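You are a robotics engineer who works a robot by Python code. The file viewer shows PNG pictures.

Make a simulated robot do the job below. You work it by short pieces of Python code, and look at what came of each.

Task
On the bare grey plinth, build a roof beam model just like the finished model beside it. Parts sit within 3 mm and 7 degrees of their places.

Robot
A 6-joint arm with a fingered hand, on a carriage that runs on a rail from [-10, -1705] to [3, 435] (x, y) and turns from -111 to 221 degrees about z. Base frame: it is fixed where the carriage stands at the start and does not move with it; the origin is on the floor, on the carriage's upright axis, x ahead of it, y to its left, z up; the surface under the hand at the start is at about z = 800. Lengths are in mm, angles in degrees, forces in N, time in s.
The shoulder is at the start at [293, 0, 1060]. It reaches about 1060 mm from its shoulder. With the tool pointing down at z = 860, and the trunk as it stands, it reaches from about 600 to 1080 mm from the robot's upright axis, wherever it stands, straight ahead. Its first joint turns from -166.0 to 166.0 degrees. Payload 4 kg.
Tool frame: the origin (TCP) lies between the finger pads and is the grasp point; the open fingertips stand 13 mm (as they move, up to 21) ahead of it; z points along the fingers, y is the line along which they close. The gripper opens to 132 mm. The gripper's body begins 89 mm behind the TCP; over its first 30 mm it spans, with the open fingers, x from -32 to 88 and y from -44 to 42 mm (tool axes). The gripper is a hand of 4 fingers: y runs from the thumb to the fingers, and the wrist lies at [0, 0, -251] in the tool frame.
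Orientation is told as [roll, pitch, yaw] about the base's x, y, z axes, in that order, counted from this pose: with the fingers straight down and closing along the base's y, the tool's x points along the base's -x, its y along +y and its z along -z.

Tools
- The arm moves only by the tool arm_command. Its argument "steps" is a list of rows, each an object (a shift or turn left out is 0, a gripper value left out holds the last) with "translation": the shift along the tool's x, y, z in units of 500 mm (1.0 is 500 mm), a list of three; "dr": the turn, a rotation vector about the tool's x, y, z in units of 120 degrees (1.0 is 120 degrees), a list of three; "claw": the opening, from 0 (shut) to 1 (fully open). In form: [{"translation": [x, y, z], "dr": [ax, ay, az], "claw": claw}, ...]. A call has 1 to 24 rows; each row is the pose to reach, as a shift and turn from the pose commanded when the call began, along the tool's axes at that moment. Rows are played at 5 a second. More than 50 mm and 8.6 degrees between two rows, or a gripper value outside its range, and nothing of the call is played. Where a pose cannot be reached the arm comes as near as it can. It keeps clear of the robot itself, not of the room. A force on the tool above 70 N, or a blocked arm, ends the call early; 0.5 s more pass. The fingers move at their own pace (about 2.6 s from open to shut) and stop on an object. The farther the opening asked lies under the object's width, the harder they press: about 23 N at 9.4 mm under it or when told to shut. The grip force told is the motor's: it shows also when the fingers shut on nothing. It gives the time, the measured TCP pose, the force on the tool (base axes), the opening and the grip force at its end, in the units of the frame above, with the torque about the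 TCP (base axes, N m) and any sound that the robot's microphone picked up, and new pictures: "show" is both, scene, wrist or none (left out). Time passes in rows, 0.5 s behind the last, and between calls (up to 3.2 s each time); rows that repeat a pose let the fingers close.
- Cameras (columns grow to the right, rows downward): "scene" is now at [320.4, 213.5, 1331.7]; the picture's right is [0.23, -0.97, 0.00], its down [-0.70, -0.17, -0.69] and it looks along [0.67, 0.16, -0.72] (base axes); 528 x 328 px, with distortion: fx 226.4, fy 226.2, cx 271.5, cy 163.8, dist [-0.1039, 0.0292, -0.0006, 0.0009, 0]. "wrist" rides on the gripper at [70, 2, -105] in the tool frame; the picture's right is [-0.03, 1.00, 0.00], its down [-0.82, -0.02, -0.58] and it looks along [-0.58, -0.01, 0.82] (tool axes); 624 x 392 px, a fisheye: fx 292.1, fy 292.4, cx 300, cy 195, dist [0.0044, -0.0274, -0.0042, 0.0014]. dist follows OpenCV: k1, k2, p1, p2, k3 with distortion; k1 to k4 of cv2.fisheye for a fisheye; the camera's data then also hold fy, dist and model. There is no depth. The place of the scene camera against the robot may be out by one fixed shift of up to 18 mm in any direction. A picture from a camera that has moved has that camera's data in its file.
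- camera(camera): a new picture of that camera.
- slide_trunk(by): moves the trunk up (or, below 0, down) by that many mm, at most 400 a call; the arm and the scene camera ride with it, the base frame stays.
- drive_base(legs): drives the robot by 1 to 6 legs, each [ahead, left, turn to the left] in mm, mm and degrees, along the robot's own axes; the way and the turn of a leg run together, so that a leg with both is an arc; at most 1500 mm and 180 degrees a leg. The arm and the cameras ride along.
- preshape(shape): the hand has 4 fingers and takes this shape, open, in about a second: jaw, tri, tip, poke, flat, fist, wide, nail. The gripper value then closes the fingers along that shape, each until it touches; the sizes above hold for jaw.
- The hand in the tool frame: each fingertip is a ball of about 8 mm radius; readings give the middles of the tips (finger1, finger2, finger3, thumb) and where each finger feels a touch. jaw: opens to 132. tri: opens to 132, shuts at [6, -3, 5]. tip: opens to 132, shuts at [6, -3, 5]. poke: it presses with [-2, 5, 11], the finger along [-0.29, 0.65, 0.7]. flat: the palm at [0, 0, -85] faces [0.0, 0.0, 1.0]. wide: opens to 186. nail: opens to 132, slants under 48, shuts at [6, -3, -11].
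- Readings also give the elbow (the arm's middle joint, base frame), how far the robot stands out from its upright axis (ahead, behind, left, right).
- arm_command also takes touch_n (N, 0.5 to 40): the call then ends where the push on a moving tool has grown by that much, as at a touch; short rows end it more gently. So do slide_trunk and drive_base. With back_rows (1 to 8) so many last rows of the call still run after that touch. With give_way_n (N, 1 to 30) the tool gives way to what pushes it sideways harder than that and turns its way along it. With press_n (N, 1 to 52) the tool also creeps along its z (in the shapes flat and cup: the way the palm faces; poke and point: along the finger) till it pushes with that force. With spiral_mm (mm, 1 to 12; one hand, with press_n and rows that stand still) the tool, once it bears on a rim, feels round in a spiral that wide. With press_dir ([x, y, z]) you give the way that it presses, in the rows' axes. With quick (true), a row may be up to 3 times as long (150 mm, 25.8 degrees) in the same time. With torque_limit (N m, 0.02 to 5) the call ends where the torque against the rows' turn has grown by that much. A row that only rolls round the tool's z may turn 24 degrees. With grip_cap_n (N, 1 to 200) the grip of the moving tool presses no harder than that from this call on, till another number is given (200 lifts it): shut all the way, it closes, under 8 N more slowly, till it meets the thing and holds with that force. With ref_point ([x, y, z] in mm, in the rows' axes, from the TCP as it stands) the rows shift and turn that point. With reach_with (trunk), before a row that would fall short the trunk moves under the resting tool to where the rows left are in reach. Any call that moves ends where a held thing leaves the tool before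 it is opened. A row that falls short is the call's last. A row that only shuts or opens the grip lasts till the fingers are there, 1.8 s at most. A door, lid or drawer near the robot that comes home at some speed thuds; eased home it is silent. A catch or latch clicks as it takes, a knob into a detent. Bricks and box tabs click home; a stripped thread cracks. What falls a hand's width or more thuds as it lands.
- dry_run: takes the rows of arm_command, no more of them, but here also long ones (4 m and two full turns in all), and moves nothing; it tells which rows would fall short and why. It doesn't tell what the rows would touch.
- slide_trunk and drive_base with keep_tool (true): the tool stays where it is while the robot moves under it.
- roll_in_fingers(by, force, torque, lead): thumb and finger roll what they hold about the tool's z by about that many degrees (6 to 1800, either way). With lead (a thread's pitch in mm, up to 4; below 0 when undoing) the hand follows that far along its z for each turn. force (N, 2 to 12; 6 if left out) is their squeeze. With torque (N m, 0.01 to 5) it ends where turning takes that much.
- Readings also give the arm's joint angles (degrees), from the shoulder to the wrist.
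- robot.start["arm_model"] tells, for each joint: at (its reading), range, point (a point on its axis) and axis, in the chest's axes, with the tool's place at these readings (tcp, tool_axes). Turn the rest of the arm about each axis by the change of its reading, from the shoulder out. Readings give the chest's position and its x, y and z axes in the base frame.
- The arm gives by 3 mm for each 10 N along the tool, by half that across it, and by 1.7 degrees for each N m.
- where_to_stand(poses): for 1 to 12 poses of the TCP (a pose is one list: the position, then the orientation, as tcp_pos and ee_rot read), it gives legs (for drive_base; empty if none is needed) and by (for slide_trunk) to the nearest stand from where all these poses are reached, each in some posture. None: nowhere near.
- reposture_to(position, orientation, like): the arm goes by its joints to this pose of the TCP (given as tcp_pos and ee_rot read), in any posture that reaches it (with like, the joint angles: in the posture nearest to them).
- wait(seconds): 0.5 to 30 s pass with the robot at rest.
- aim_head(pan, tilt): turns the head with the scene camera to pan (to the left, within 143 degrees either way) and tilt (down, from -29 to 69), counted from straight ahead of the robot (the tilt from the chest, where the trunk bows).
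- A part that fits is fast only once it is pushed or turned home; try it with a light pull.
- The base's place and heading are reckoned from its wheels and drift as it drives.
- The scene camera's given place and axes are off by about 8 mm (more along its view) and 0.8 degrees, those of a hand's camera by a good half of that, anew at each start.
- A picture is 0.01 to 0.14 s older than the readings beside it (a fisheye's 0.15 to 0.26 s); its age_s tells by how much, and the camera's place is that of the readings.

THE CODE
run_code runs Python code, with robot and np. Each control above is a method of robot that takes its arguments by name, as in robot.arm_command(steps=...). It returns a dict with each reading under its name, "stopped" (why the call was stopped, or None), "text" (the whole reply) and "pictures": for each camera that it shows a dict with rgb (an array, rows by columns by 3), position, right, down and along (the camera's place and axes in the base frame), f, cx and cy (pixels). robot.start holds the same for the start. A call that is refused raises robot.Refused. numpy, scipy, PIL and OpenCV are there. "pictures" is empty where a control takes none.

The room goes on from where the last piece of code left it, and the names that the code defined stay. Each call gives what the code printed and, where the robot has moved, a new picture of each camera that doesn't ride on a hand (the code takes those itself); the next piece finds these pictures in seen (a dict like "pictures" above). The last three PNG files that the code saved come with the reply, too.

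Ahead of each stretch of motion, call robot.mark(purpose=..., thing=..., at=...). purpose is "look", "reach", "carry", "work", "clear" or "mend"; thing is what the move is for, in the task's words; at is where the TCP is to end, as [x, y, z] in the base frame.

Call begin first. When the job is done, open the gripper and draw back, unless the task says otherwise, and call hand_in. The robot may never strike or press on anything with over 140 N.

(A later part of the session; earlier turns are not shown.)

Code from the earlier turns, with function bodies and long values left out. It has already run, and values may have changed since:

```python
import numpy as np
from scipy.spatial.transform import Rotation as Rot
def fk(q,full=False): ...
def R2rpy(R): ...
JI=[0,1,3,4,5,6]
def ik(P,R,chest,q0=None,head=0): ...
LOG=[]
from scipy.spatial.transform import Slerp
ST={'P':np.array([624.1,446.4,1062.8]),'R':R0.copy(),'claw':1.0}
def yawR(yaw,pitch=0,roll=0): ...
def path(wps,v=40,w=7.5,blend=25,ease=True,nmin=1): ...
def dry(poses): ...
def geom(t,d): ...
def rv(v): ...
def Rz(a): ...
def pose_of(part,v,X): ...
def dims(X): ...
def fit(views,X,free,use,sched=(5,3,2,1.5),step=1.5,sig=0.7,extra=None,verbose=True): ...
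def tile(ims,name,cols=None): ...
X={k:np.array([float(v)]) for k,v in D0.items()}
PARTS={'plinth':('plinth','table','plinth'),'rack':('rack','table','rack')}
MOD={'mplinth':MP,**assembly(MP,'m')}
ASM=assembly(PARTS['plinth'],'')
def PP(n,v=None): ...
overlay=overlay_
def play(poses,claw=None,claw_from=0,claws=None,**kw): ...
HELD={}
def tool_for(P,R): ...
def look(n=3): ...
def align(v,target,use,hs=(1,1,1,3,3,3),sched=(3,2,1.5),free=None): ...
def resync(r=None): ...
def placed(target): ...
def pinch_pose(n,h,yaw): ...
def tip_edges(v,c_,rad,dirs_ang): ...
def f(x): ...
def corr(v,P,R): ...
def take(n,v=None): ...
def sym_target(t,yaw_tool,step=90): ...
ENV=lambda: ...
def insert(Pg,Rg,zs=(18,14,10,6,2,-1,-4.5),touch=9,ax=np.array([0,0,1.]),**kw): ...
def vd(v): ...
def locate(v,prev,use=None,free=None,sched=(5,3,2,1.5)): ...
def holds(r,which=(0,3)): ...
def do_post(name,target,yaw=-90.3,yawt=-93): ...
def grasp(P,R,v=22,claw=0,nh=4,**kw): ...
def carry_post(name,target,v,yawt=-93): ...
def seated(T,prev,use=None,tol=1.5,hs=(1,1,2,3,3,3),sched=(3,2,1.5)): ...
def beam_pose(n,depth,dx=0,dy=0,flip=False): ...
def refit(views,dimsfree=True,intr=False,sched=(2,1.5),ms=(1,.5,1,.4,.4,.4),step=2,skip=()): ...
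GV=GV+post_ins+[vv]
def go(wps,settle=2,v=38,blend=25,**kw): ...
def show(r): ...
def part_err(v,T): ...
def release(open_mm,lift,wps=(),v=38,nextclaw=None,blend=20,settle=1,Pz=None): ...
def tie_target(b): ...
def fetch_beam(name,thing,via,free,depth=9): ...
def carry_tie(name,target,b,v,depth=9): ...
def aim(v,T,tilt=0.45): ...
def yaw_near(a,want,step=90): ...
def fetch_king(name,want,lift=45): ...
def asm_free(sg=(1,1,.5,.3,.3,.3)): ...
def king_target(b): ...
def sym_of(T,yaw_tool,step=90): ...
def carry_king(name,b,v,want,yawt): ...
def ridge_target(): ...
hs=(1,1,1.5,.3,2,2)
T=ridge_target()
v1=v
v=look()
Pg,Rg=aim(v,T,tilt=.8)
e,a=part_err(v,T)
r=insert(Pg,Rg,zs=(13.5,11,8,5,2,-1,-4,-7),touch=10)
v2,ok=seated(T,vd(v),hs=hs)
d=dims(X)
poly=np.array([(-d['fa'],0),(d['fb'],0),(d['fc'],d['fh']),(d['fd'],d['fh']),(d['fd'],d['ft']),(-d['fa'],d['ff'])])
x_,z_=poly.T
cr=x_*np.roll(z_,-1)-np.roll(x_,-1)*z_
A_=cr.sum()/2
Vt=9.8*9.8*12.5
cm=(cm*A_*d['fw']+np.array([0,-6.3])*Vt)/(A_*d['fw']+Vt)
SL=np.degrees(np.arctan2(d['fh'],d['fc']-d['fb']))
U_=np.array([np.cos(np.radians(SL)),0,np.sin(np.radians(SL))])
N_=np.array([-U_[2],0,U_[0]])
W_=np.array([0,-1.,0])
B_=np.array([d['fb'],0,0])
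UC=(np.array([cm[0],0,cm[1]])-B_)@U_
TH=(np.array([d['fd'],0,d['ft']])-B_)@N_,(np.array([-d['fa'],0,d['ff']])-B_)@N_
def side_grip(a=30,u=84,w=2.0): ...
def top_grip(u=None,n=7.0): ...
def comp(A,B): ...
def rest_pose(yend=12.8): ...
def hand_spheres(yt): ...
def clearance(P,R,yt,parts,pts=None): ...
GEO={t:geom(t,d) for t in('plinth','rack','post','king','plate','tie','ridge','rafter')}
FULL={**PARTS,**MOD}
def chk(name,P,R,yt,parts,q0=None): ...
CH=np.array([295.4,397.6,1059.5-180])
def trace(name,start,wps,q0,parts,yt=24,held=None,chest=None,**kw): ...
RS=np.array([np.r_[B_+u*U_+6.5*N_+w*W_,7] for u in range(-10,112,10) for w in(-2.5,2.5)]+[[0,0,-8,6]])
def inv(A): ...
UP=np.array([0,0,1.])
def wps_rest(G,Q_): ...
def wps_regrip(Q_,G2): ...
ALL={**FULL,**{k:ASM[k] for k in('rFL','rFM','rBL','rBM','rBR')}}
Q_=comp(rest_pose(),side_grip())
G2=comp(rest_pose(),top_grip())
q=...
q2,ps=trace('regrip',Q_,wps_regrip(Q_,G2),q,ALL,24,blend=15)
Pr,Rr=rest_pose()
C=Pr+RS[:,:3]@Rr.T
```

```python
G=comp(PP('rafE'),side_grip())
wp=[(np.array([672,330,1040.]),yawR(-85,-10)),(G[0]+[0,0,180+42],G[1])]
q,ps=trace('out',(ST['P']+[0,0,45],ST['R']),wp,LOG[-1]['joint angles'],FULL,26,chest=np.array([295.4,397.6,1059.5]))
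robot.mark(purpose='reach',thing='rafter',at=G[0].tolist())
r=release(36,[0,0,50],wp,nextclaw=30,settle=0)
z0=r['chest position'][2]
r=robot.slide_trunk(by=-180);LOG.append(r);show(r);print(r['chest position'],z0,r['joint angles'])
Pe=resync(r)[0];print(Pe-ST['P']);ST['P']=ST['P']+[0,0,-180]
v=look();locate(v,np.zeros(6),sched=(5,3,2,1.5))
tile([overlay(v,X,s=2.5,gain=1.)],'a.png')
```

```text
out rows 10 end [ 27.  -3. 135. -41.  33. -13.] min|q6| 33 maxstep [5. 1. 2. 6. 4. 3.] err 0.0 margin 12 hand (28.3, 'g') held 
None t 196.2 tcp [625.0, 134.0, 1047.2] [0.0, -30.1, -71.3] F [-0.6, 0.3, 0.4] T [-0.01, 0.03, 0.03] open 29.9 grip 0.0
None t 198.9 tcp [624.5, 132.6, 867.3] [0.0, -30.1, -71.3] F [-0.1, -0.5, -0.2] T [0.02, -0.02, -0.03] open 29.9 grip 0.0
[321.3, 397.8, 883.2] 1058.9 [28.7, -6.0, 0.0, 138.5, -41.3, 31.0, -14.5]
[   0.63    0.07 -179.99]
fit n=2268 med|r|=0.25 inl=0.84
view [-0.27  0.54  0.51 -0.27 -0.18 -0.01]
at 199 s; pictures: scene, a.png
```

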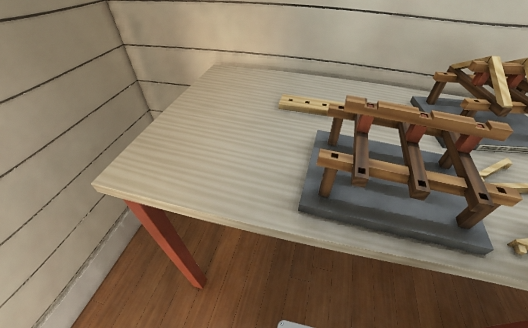

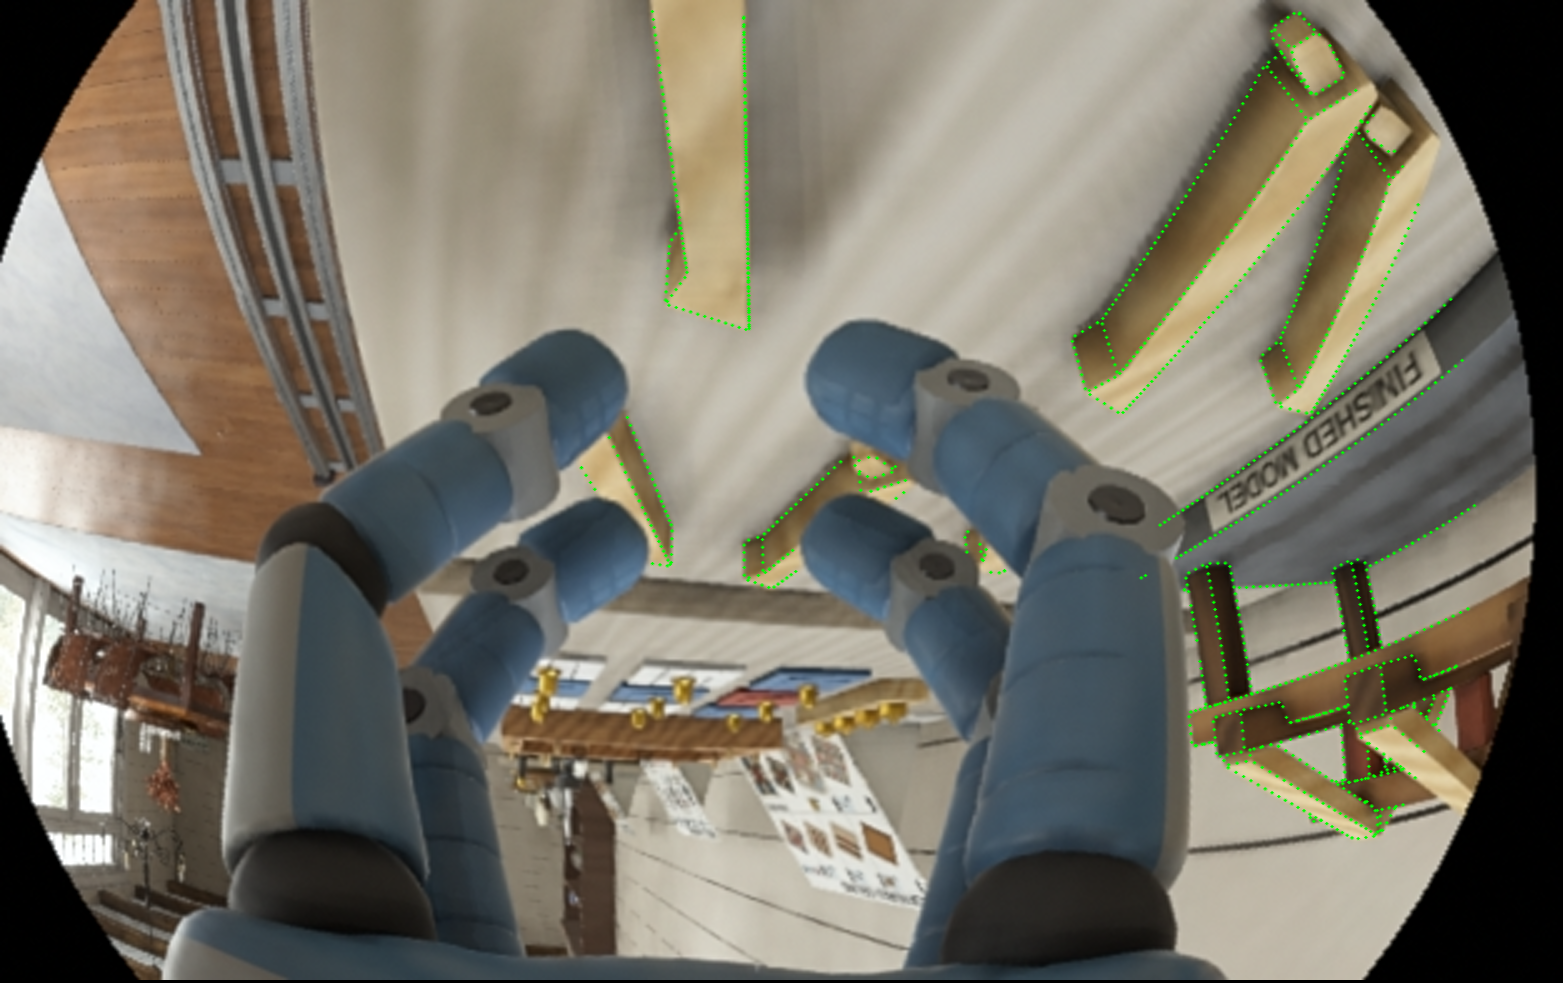

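```python
print(r['chest axes'],r['head pan, tilt'],r['trunk travel left (down, up)']);CH=np.array([321.3,397.7,883.9])
CA=np.array(r['chest axes']).T
def fkw(r):
    P,R=fk(r['joint angles']);A=np.array(r['chest axes']).T;return A@P+np.array(r['chest position'])+[0,0,.7],A@R
print(fkw(r)[0]-ST['P'],R2rpy(fkw(r)[1]))
GV.append(v);v['vs']=[.7,.7,.7,.2,.2,.2]
SD=fit([v],X,{k:(None,[1,1,1]) for k in('rafE','rafA','rafB')},{'rafE','rafA','rafB'},sched=(2,1.5));print(X['rafE'],X['rafA'],X['rafB'])
G=comp(PP('rafE'),side_grip())
seq=[G]+wps_rest(G,Q_)+[Q_]+wps_regrip(Q_,G2)+[G2,(G2[0]+50*UP,G2[1])]
for k in('rFR','rFM','rFL'): Pk,Rk=comp(PP(k),top_grip());seq+=[(Pk+20*UP,Rk),(Pk-6*UP,Rk)]
print(dry(seq[:11])['text']);print(dry([(G2[0]+50*UP,G2[1])]+seq[11:])['text'])
q=ik(*G,CH)[0];q,ps=trace('to rest',G,wps_rest(G,Q_),q,{k:p_ for k,p_ in FULL.items() if k!='rafE'},12,inv(side_grip()),blend=18)
for k in('rFL','rFM','rFR'): chk(k,*comp(PP(k),top_grip()),24,{n:p_ for n,p_ in ALL.items() if n!=k},[0,0,0,120,0,60,-90])
```

```text
[[1.0, 0.0, 0.0], [0.0, 1.0, 0.0], [0.0, 0.0, 1.0]] [13.6, 46.0] [-195.0, 433.0]
[0.27 0.23 1.36] [  0.07 -30.19 -71.36]
fit n=1006 med|r|=0.23 inl=0.90
[ 588.95  233.88 -101.88] [748.11 238.67 -82.92] [ 716.73  234.7  -106.42]
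every row is in reach
fingertips at the last pose, as now bent (base frame): [[590.0, 340.0, 922.0], [626.0, 338.0, 922.0], [623.0, 292.0, 922.0], [587.0, 294.0, 922.0]]
every row is in reach
fingertips at the last pose, as now bent (base frame): [[623.0, 562.0, 940.0], [654.0, 560.0, 958.0], [652.0, 514.0, 958.0], [621.0, 516.0, 940.0]]
to rest rows 18 end [  58.   21.  137.   67.   99. -160.] min|q6| 25 maxstep [ 5.  4.  2. 21.  8. 23.] err 0.0 margin 5 hand (3.0, 'table') held (22.0, 'g')
rFL [634. 538. 960.] [  0. -31.  -3.] q [-39. -22. 136. -28.  46. -32.] e0.0 margin 11 (17.1, 'tL')
rFM [630. 453. 960.] [  0. -31.  -3.] q [-19. -30. 141. -17.  42. -58.] e0.0 margin 6 (17.4, 'tM')
rFR [625. 368. 960.] [  0. -31.  -3.] q [  7. -32. 142.   3.  40. -96.] e0.0 margin 5 (17.5, 'tR')
at 199 s; pictures: scene
```

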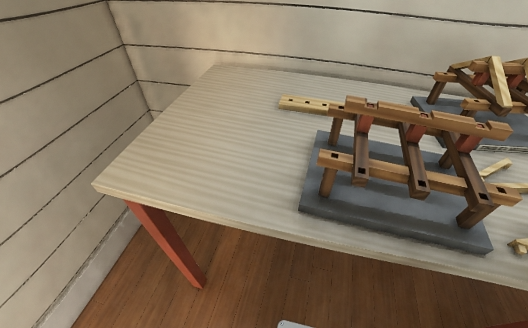

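```python
def pick_rafter(name,v):
    vd(v)[:]*=.7;G=corr(v,*comp(PP(name),side_grip()))
    r=grasp(*G,v=18,nh=3);assert holds(r);take(name,v);vd(v)[:]/=.7
    Q_=tool_for(*rest_pose())
    robot.mark(purpose='carry',thing='rafter',at=Q_[0].tolist())
    r=go(wps_rest((ST['P'].copy(),ST['R']),Q_),blend=18);print(r['joint angles'])
    v=look();align(v,rest_pose(),ENV(),hs=(2,1.5,2,4,6,3),sched=(6,4,3,2,1.5));return v
v=pick_rafter('rafE',v)
tile([overlay(v,X,s=2.5,gain=1.)],'a.png')
```

```text
None t 201.8 tcp [625.6, 134.3, 824.2] [0.1, -29.8, -71.4] F [0.0, -0.9, -0.3] T [0.0, -0.03, 0.01] open 4.5 grip 17.7
    mean force: [0.1, 0.12, 0.23]
    touch: [[18.5, 10.1, 5.1], -, -, [18.3, -3.9, 5.5]]
None t 205.9 tcp [653.8, 299.6, 929.3] [90.0, -0.2, -32.9] F [-0.8, 0.1, -0.3] T [0.04, -0.04, -0.02] open 4.2 grip 10.3
    mean force: [0.04, 0.32, -0.34]
    touch: [[18.2, 9.1, 4.9], -, -, [17.7, -4.9, 4.8]]
[57.8, 21.1, 0.0, 137.3, 66.7, 98.9, -160.4]
fit n=1813 med|r|=0.27 inl=0.79
held [-2.36  1.44 -1.16  0.23  0.88 -0.62] sd [0.91 0.2  0.5  0.94 0.34 0.57] view [-1.27  0.24 -1.    0.08 -0.29 -0.06] | part-target [ 0.1  -1.92  7.94] [-0.45 -0.69  0.82]
at 206 s; pictures: scene, a.png
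```

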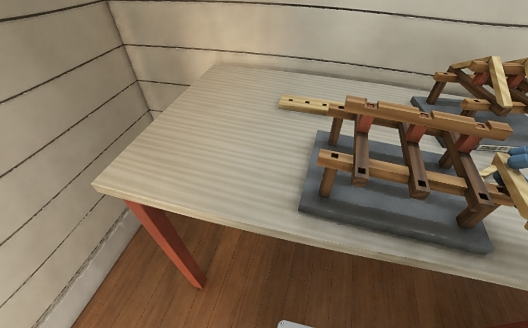

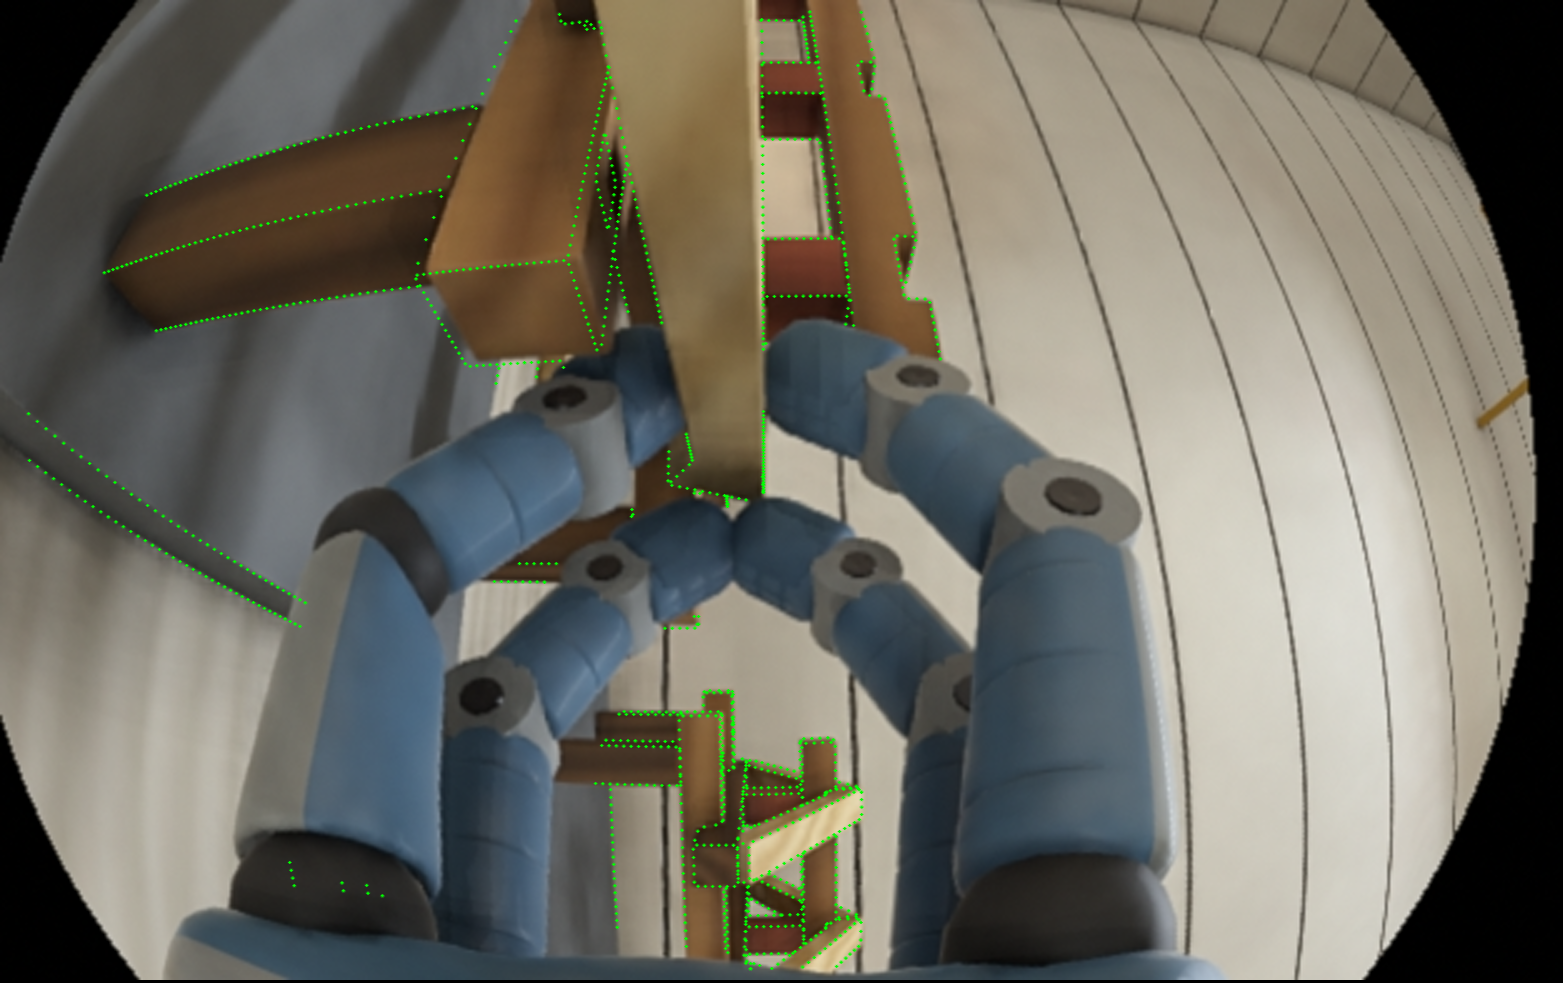

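```python
def rest_align(v):
    keep={k:X[k].copy() for k in('plF','pFR')}
    for s_ in ((4,3,2),(2,1.5)):
        SD=fit([v],X,{HELD['k']:(0,[1.5,1.5,1.5,2,3,2]),'v'+v['tag']:(0,[1,1,1,.2,.2,.2]),'plF':(0,[1,1,.7,.2,.2,.3]),'pFR':(0,[.3,.3,.4,1,1,1])},ENV()|{'held'},sched=s_)
    print('held',X[HELD['k']],'view',vd(v),'plF',X['plF'],'pFR',X['pFR'])
    T=rest_pose();Ph,Rh=pose_of(HELD['part'],v,X);c=B_+UC*U_;e=Ph+Rh@c-T[0]-T[1]@c;a=np.degrees(Rot.from_matrix(Rh@T[1].T).as_rotvec());print('belly centre err',e,a);return e,a
X['plF'][2]=.5;e,a=rest_align(v)
tile([overlay(v,X,s=6,box=(130,0,390,210),gain=1.2)],'a.png')
```

```text
fit n=1999 med|r|=0.22 inl=0.80
fit n=1987 med|r|=0.22 inl=0.80
held [-1.63  1.12 -0.34  0.26  0.28 -0.84] view [-0.94  0.12 -0.91  0.08 -0.29 -0.01] plF [ 0.13  0.17 -0.28 -0.12 -0.02  0.42] pFR [ 0.3  -0.2   0.16  0.42 -0.36  0.63]
belly centre err [-1.07 -1.75  7.27] [-0.6  -0.86 -0.17]
at 206 s; pictures: a.png
```

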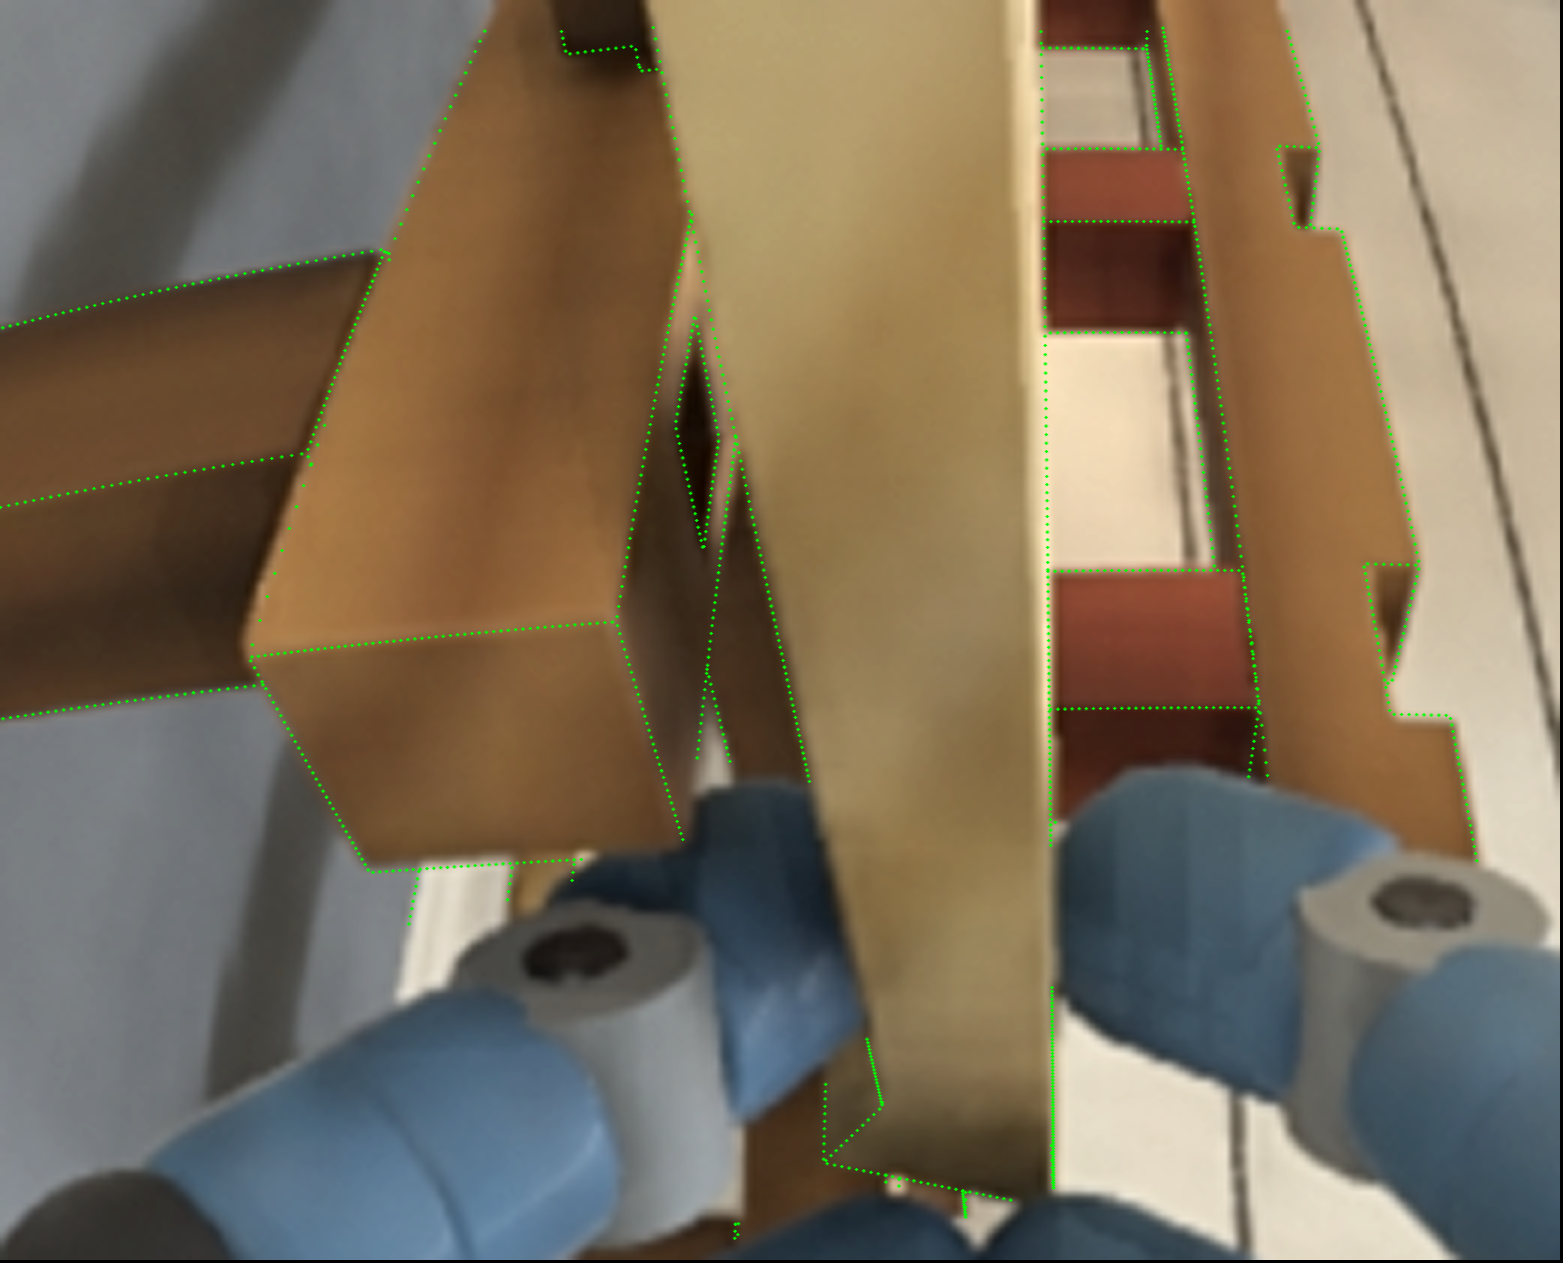

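```python
def set_down(e):
    Pg=ST['P']-e;r=play([(Pg+[0,0,z],ST['R']) for z in (5,2.5,.5,-.8)],touch_n=2.0);show(r)
    if r['stopped']:
        Pe=resync(r)[0];print(Pe-Pg);ST['P']=np.r_[Pg[:2],Pe[2]]
    return r
r=set_down(e)
v1=v;v=look();vd(v)[:]=vd(v1);e,a=rest_align(v)
assert abs(e[2])<1.5 and abs(e[0])<3
robot.mark(purpose='clear',thing='rafter',at=ST['P'].tolist())
r=play([(ST['P'],ST['R'])]*3,claw=34/132);show(r)
v2=look();vd(v2)[:]=vd(v);e,a=rest_align(v2)
tile([overlay(v2,X,s=4,box=(130,0,400,260),gain=1.2)],'a.png')
```

```text
None t 207.0 tcp [654.3, 299.6, 922.1] [90.0, 0.0, -32.8] F [0.0, 0.4, 0.2] T [-0.01, 0.0, -0.01] open 4.2 grip 10.0
    touch: [[18.7, 9.6, 4.1], -, -, [17.7, -5.5, 4.6]]
fit n=1980 med|r|=0.23 inl=0.78
fit n=1932 med|r|=0.21 inl=0.80
held [-1.32  1.16 -0.6   0.22  0.23 -0.74] view [-0.36  0.29  0.63  0.06 -0.25  0.04] plF [ 0.81  0.52  1.31 -0.25  0.08  0.28] pFR [ 0.14 -0.29 -0.15  0.37 -0.27  0.68]
belly centre err [-0.25 -0.34 -1.16] [-0.53 -0.75 -0.04]
None t 208.7 tcp [654.4, 299.5, 922.1] [90.0, -0.1, -32.8] F [1.1, 0.6, -0.7] T [-0.05, -0.01, 0.01] open 34.5 grip 0.0
    mean force: [0.04, 0.3, 0.06]
fit n=2117 med|r|=0.24 inl=0.80
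fit n=2097 med|r|=0.24 inl=0.81
held [ 0.98  1.84  4.61  0.92 -2.49 -0.48] view [-0.48  0.21 -0.49  0.03 -0.23  0.03] plF [-0.88 -1.85  0.37 -0.2   0.02  0.02] pFR [ 0.2  -0.26 -0.14  0.37 -0.28  0.63]
belly centre err [ 2.76  4.74 -1.08] [-1.   -0.12 -2.5 ]
at 209 s; pictures: scene, a.png
```

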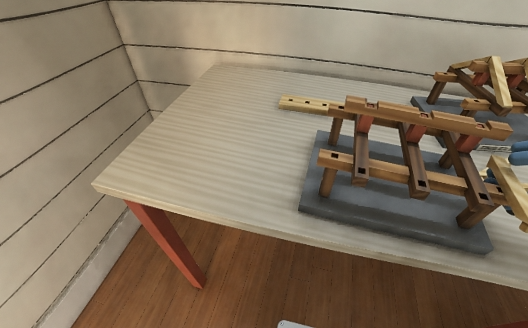

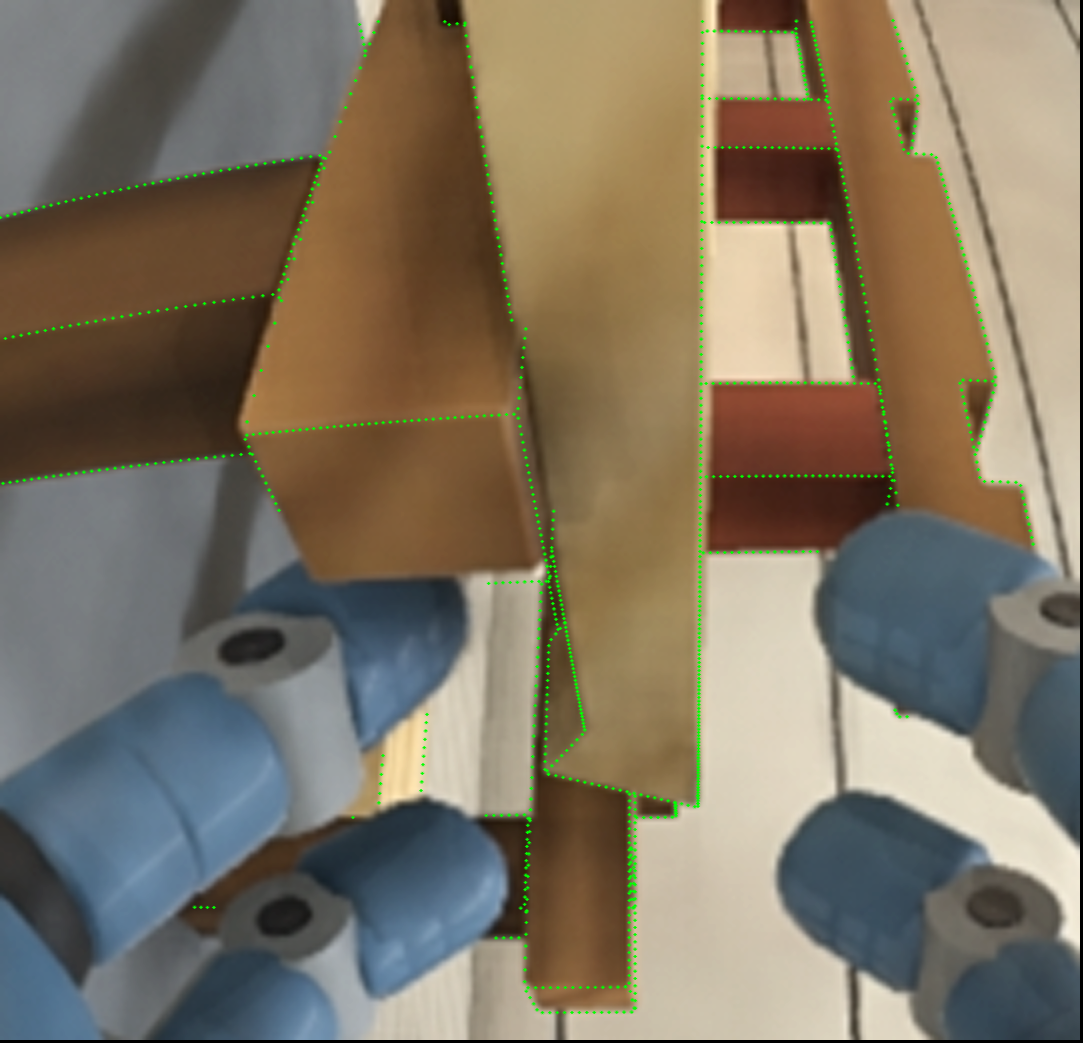

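```python
PLF0=np.array([.5,.1,-.1,.1,0,.08]);X['plF'][:]=PLF0;X['pFR'][:]=0
def to_regrip(name,first=None):
    Pr,Rr=rest_pose();c=B_+UC*U_;k='rest%d'%len(LOG);X[k]=np.zeros(6);HELD.clear()
    PARTS[name]=('rafter','rest',k,(Pr+Rr@c,Rr,c))
    G2=comp(rest_pose(),top_grip());robot.mark(purpose='reach',thing='rafter',at=G2[0].tolist())
    wp=wps_regrip((ST['P'].copy(),ST['R']),G2);ps=path(wp,blend=15);ps+=[ps[-1]]*2
    if first: ps=[(ST['P'].copy(),ST['R'])]*2+ps
    r=play(ps,claw=34/132 if first else None);show(r)
    v=look();locate(v,np.zeros(6),use=ENV()-{name},sched=(4,3,2))
    for s_ in((6,4,3),(2,1.5)): SD=fit([v],X,{k:(0,[4,4,1,.5,.5,5])},{name},sched=s_)
    print('rest',X[k],SD[k]);return v
_pose_of=pose_of
def pose_of(part,v,X):
    if part[1]=='rest':
        x=X[part[2]];C,R,c=part[3];R=rv(x[3:])@R;return C+x[:3]-R@c,R
    return _pose_of(part,v,X)
v=to_regrip('rafE')
tile([overlay(v,X,s=2.5,gain=1.)],'a.png')
```

```text
None t 212.4 tcp [606.5, 318.5, 959.4] [-0.2, -0.1, -2.8] F [-0.1, 0.3, 1.0] T [0.0, 0.0, -0.02] open 33.5 grip 0.1
    mean force: [0.21, 0.23, -0.51]
fit n=3474 med|r|=0.24 inl=0.86
view [-0.04 -0.39  0.31 -0.14 -0.02  0.23]
fit n=355 med|r|=0.41 inl=0.66
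fit n=356 med|r|=0.53 inl=0.53
rest [-0.34  2.24  2.04 -0.08  0.97 -2.04] [0.15 0.11 0.44 0.48 0.33 0.07]
at 212 s; pictures: scene, a.png
```

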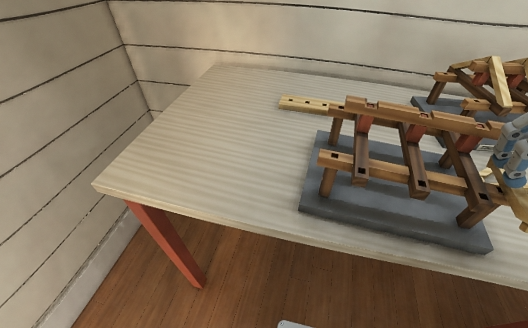

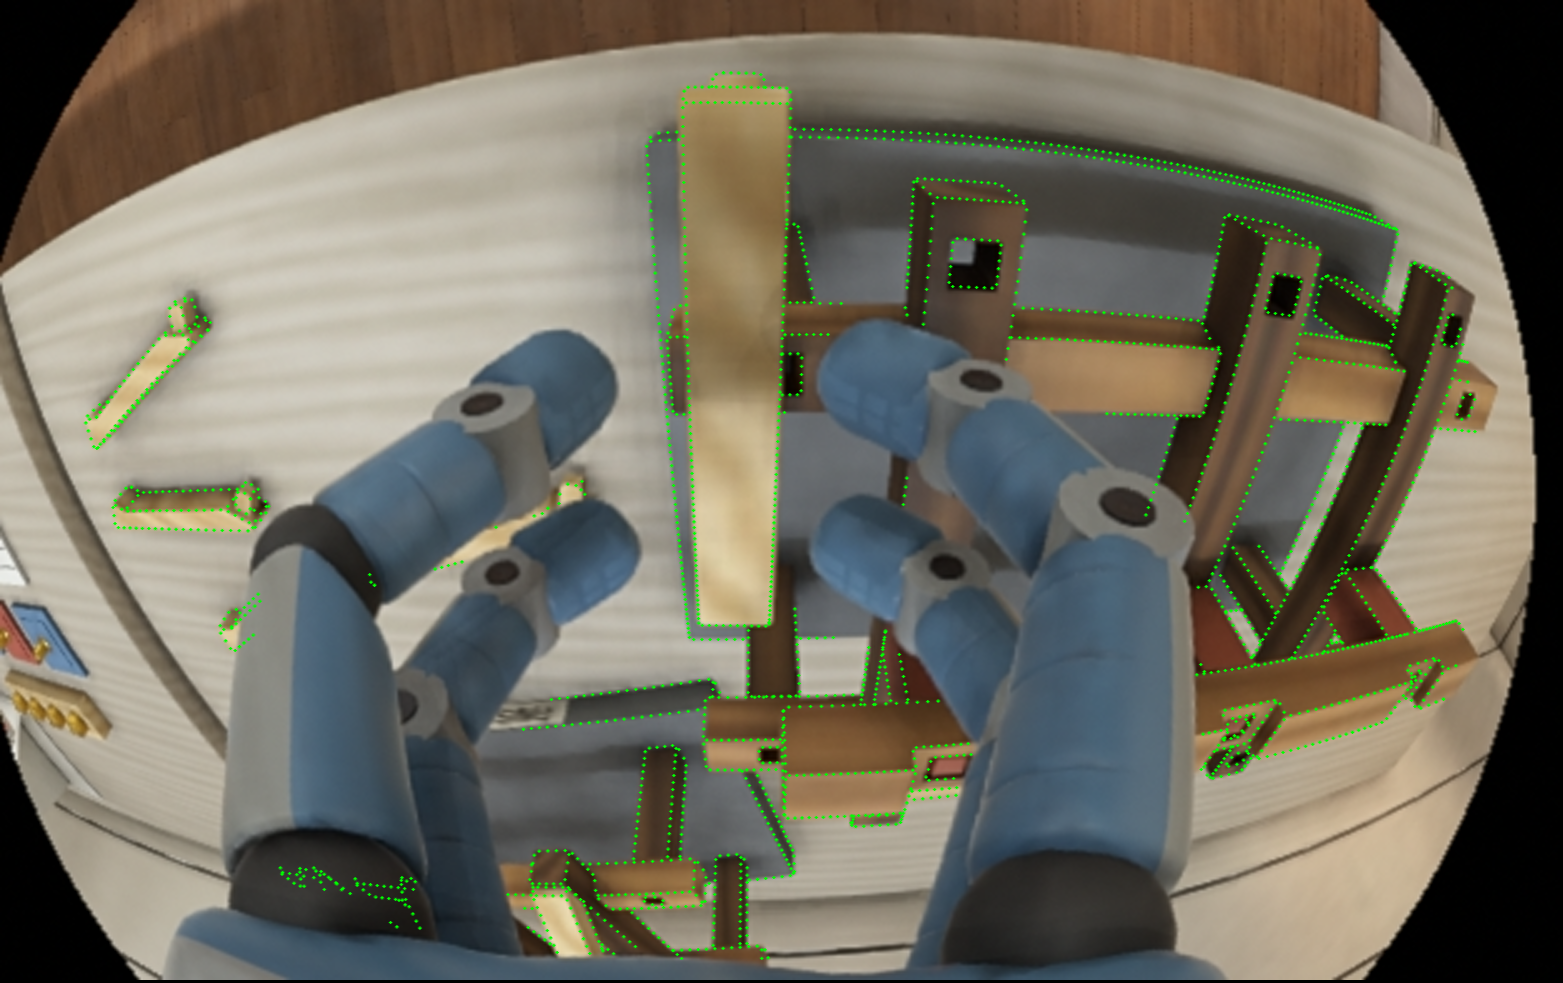

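```python
k=PARTS['rafE'][2];X[k][2:5]=0
vlist=[v,GV[-1]]+[w_ for w_ in GV if w_['tag'] in('w0','w16','w20')]+[w_ for w_ in GV if 'tR' not in w_['parts'] and 'plF' in w_['parts'] and abs(w_['P'][1]-365)<5]
print([w_['tag'] for w_ in vlist])
RD=('fa','fb','fc','fh','fd','ft','ff','fw','fl')
X['fw'][0]=19.6
SD=fit(vlist,X,{k:(0,[4,4,.2,.2,.2,5]),**{n:(None,1.) for n in RD},**{'raf'+n:(None,1) for n in 'ABCDEF'}},{'raf'+n for n in 'ABCDEF'},sched=(3,2,1.5,1.5),step=1)
print({n:(round(float(X[n][0]),2),round(float(SD[n][0]),2)) for n in RD},X[k])
tile([overlay(v,X,s=9,box=(255,15,335,125),gain=1.),overlay(v,X,s=9,box=(255,155,335,265),gain=1.)],'a.png')
```

```text
['w65', 'w61', 'w0', 'w16', 'w20', 'w35']
fit n=6180 med|r|=0.16 inl=0.92
{'fa': (9.56, 0.13), 'fb': (9.83, 0.12), 'fc': (90.66, 0.18), 'fh': (48.68, 0.21), 'fd': (102.32, 0.17), 'ft': (70.15, 0.23), 'ff': (5.07, 0.1), 'fw': (19.0, 0.03), 'fl': (13.01, 0.09)} [ 0.1   2.24  0.23 -0.03 -0.01 -2.11]
at 212 s; pictures: a.png
```

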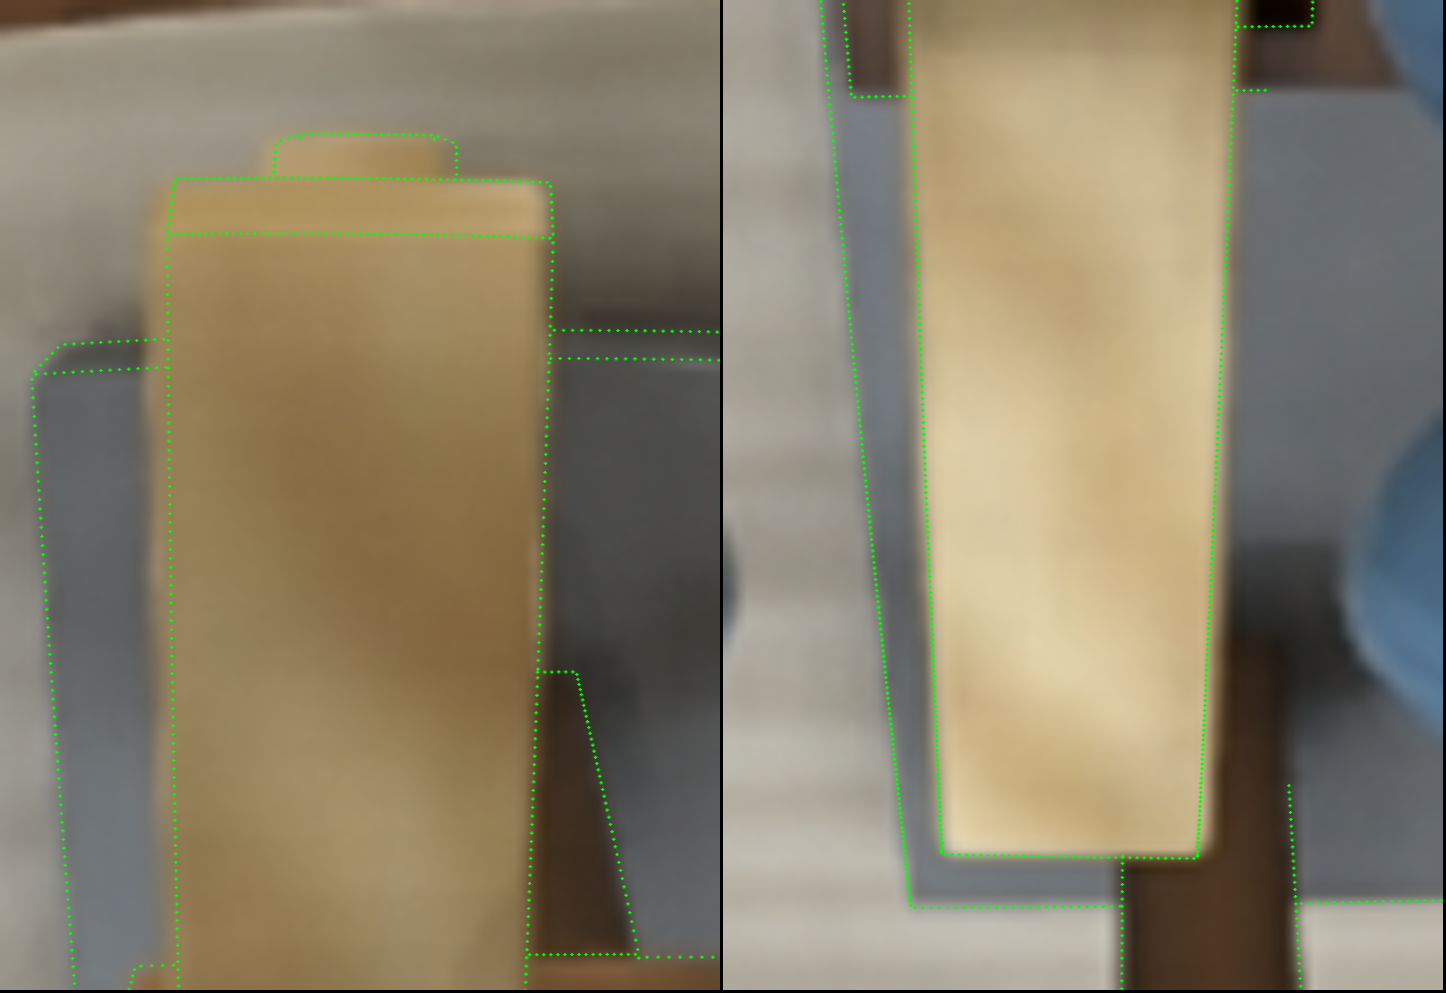

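```python
FW_LY=X['fw'][0];X['fw'][0]=20
SD=fit([v],X,{k:(0,[4,4,.2,.2,.2,5]),'fw':(None,1.)},{'rafE'},sched=(3,2,1.5),step=1);print(X['fw'],X[k])
_pose_of2=pose_of
def pose_of(part,v,X):
    P,R=_pose_of2(part,v,X)
    if part[1]=='table' and part[0]=='rafter': P=P-[0,0,X['fw'][0]-FW_LY]
    return P,R
GEO['rafter']=geom('rafter',dims(X))
def raf_target(t):
    s_=-1 if t[1]=='F' else 1;b={'L':1,'M':0,'R':-1}[t[2]];P,R=PP('t'+t[2]);Pf=P+R@np.array([s_*X['th'][0],0,X['tH'][0]])
    Pr,Rr=PP('g');Pn=Pr+Rr@np.array([b*X['sp'][0],0,0]);dv=Pn-Pf
    return Pf,Rz(np.degrees(np.arctan2(dv[1],dv[0])))
def wps_place(P0,R0_,t,Pg,Rg):
    zc=Pg[2]+62
    if t[1]=='F': return [(P0+[0,0,45],R0_),(np.r_[P0[:2]+[15,25],zc],Slerp([0,1],Rot.from_matrix([R0_,Rg]))(.5).as_matrix()),(np.r_[Pg[:2],zc],Rg),(Pg+[0,0,18],Rg)]
    return [(P0+[0,0,45],R0_),(np.r_[P0[:2]+[15,5],zc+20],yawR(-35)),(np.r_[(P0[:2]+Pg[:2])/2,zc+25],yawR(-100,-10)),(np.r_[Pg[:2],zc],Rg),(Pg+[0,0,18],Rg)]
HR=(1,1,1.5,.4,1.5,2)
def place_hover(name,t,v):
    vd(v)[:]*=.7;r=grasp(*corr(v,*comp(PP(name),top_grip(n=7.3))),v=16,nh=3);assert holds(r,(0,1,2,3))
    take(name,v);vd(v)[:]/=.7;X[HELD['k']][:]=[0,.5,-.7,0,0,0]
    T=raf_target(t);Pg,Rg=tool_for(*T)
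    robot.mark(purpose='carry',thing='rafter',at=Pg.tolist())
    ps=path(wps_place(ST['P'].copy(),ST['R'],t,Pg,Rg),v=42,w=7.8,blend=16);ps+=[ps[-1]]*2
    if len(ps)>24:
        n1=len(ps)-23 if len(ps)<28 else 24;n1=min(n1,len(ps)-5) if n1==24 else 24-5
        r=play(ps[:n1]);ps=ps[n1:]
    r=play(ps);show(r)
    return raf_look(t)
def raf_look(t,prev=None):
    v=look();T=raf_target(t)
    if prev is not None: vd(v)[:]=prev
    else: align(v,T,ENV(),hs=HR,sched=(6,4,3))
    fr={PARTS[n][2]:(0,[1,1,.5,.3,.3,.3]) for n in('g','t'+t[2])}
    align(v,T,ENV(),hs=HR,sched=(2,1.5),free=fr);T=raf_target(t);raf_err(v,T);return v,T
def raf_err(v,T):
    Ph,Rh=pose_of(HELD['part'],v,X);hd=np.array([98,0,48.7]);e1=Ph-T[0];e2=Ph+Rh@hd-T[0]-T[1]@hd;print('foot',e1,'head',e2,'rot',np.degrees(Rot.from_matrix(Rh@T[1].T).as_rotvec()));return e1,e2
T=raf_target('rFL');G2=comp(PP('rafE'),top_grip());Pg,Rg=comp(T,top_grip())
q,ps=trace('place',G2,wps_place(*G2,'rFL',Pg,Rg),LOG[-1]['joint angles'],{n:p_ for n,p_ in {**PARTS,**MOD}.items() if n!='rafE'},15,inv(top_grip()),v=42,w=7.8,blend=16)
v,T=place_hover('rafE','rFL',v)
tile([overlay(v,X,s=2.5,gain=1.)],'a.png')
```

```text
fit n=494 med|r|=0.19 inl=0.91
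[19.85] [ 0.17  2.1   0.07 -0.01 -0.02 -1.61]
place rows 11 end [-38. -23. 134. -27.  48. -35.] min|q6| 48 maxstep [11.  4.  4.  7.  4. 13.] err 0.0 margin 13 hand (2.0, 'plF') held (0.2, 'g')
None t 215.3 tcp [606.6, 320.6, 928.5] [-0.1, 0.1, -4.7] F [1.0, -0.1, -0.2] T [-0.01, 0.01, 0.03] open 14.9 grip 22.7
    mean force: [0.0, -0.05, -0.02]
    touch: [[18.1, 12.7, 4.9], [-18.4, 10.7, 4.9], [-18.7, -8.5, 5.0], [17.6, -7.0, 5.3]]
None t 218.0 tcp [634.0, 537.2, 976.9] [-0.1, -30.6, -2.7] F [0.4, 0.0, -0.5] T [0.02, 0.02, 0.01] open 14.9 grip 22.8
    mean force: [0.15, -0.18, -0.38]
    touch: [[19.5, 11.6, 4.1], [-17.8, 11.1, 4.9], [-18.6, -8.6, 3.5], [18.0, -7.6, 5.4]]
fit n=2988 med|r|=0.26 inl=0.79
held [-0.2   4.96 -2.11  0.25 -0.11  2.64] sd [0.05 0.05 0.28 0.34 0.16 0.04] view [-0.19 -1.13  0.09 -0.04 -0.04 -0.14] | part-target [-0.49  3.44 19.37] [ 1.09 -0.2  -2.53]
fit n=2981 med|r|=0.22 inl=0.84
held [-0.18  4.98 -2.31  0.22 -0.1   2.59] sd [0.05 0.05 0.29 0.34 0.17 0.05] view [-0.2  -1.07  0.18 -0.04 -0.04 -0.15] | part-target [-0.62  3.54 19.62] [ 1.1  -0.2  -2.49]
foot [-0.6   2.94 19.42] head [-1.02 -1.2  19.63] rot [ 1.1  -0.21 -1.88]
at 218 s; pictures: scene, a.png
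```

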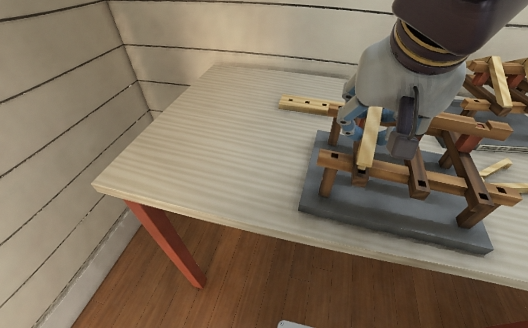

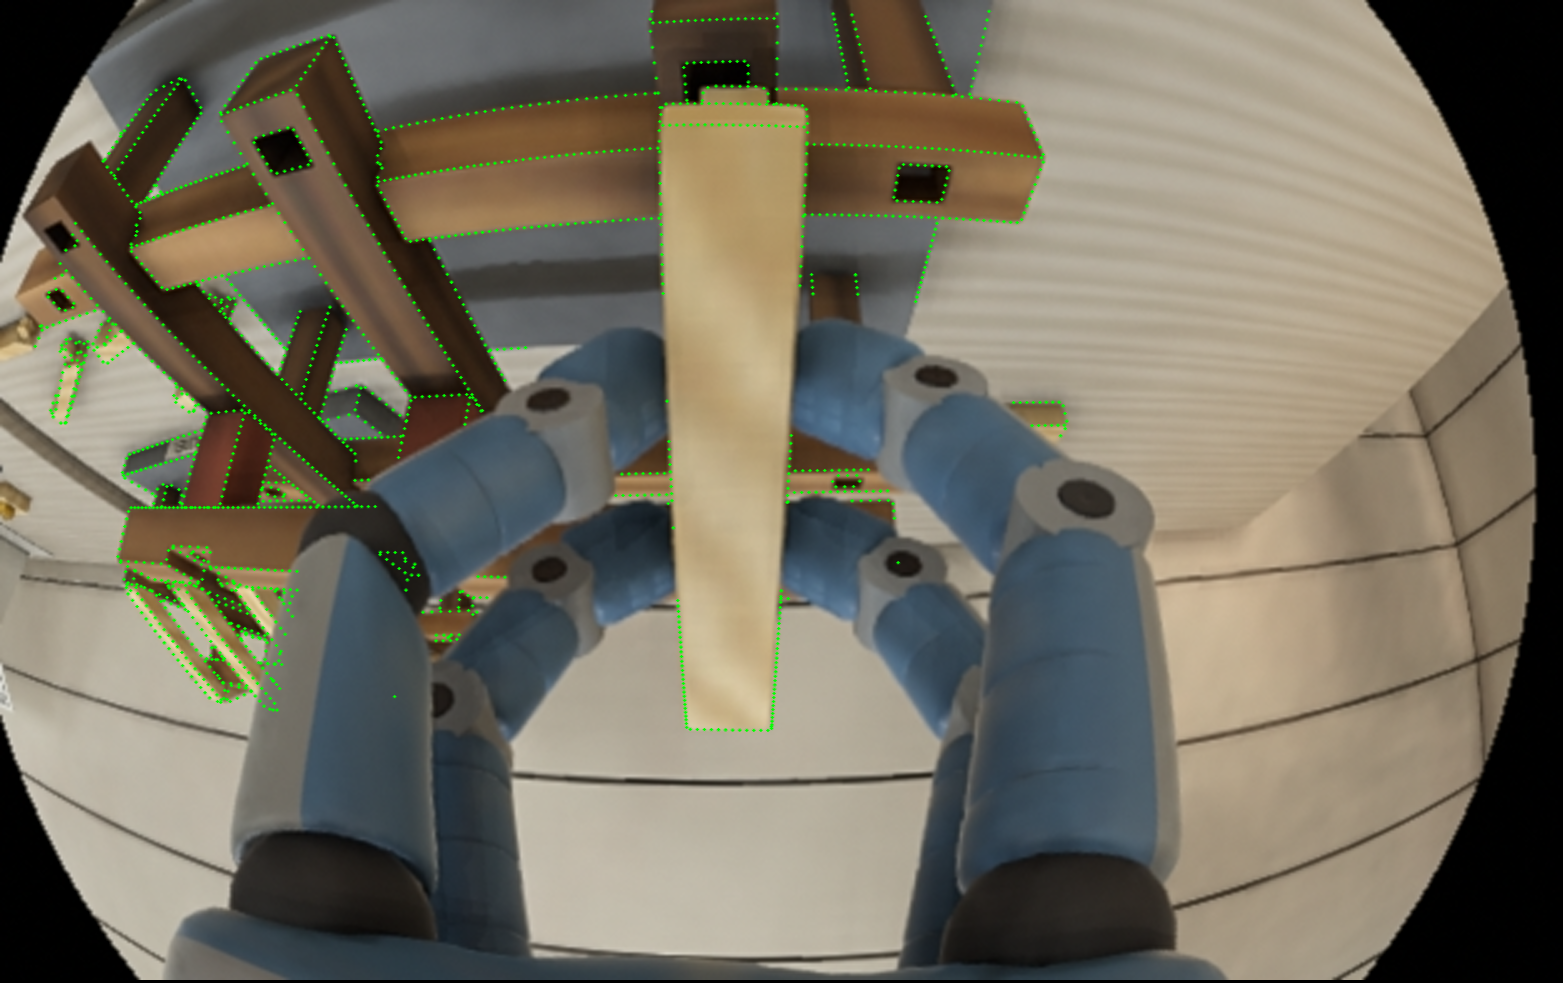

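```python
print(X['g'],X['tLv'])
def raf_aim(v,T,tilt=.7):
    Ph,Rh=pose_of(HELD['part'],v,X);a=Rot.from_matrix(Rh@T[1].T).as_rotvec();al=np.degrees(T[1].T@a)
    if abs(al[1])<tilt: al[1]=0
    dR=rv(-T[1]@al);Pt=v['P']+vd(v)[:3];return T[0]+dR@(Pt-Ph)-vd(v)[:3],dR@v['R']
Pg,Rg=raf_aim(v,T)
r=play([(Pg+[0,0,17.5],Rg),(Pg+[0,0,16],Rg),(Pg+[0,0,15],Rg),(Pg+[0,0,15],Rg)]);show(r)
v1=v;v,T=raf_look('rFL',vd(v1));print(X['g'],X['tLv'])
tile([overlay(v,X,s=8,box=(245,0,335,70),gain=1.2),overlay(v,X,s=8,box=(235,170,385,300),gain=1.2)],'a.png')
```

```text
[ 0.24 -0.51  0.31  0.19 -0.1   0.12] [-0.17 -0.4   0.05  0.05  0.04 -0.03]
None t 218.9 tcp [634.7, 536.4, 973.4] [-1.2, -30.9, -0.2] F [0.7, 0.1, 1.2] T [0.04, -0.03, 0.01] open 14.9 grip 22.5
    touch: [[19.0, 12.0, 5.2], [-17.8, 10.5, 5.5], [-19.3, -9.0, 3.5], [18.2, -7.7, 4.7]]
fit n=3008 med|r|=0.22 inl=0.84
held [-0.21  5.   -2.31  0.19 -0.04  2.6 ] sd [0.05 0.05 0.29 0.34 0.18 0.05] view [-0.31 -0.57  0.71  0.14 -0.28 -0.  ] | part-target [ 0.03  0.5  15.37] [ 0.2  -0.32  0.16]
foot [-0.16  0.52 15.67] head [-0.43  0.28 16.19] rot [ 0.2  -0.32 -0.04]
[ 0.23 -0.16  0.23  0.13  0.   -0.  ] [ 0.04 -0.39 -0.12  0.03 -0.03 -0.02]
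at 219 s; pictures: scene, a.png
```

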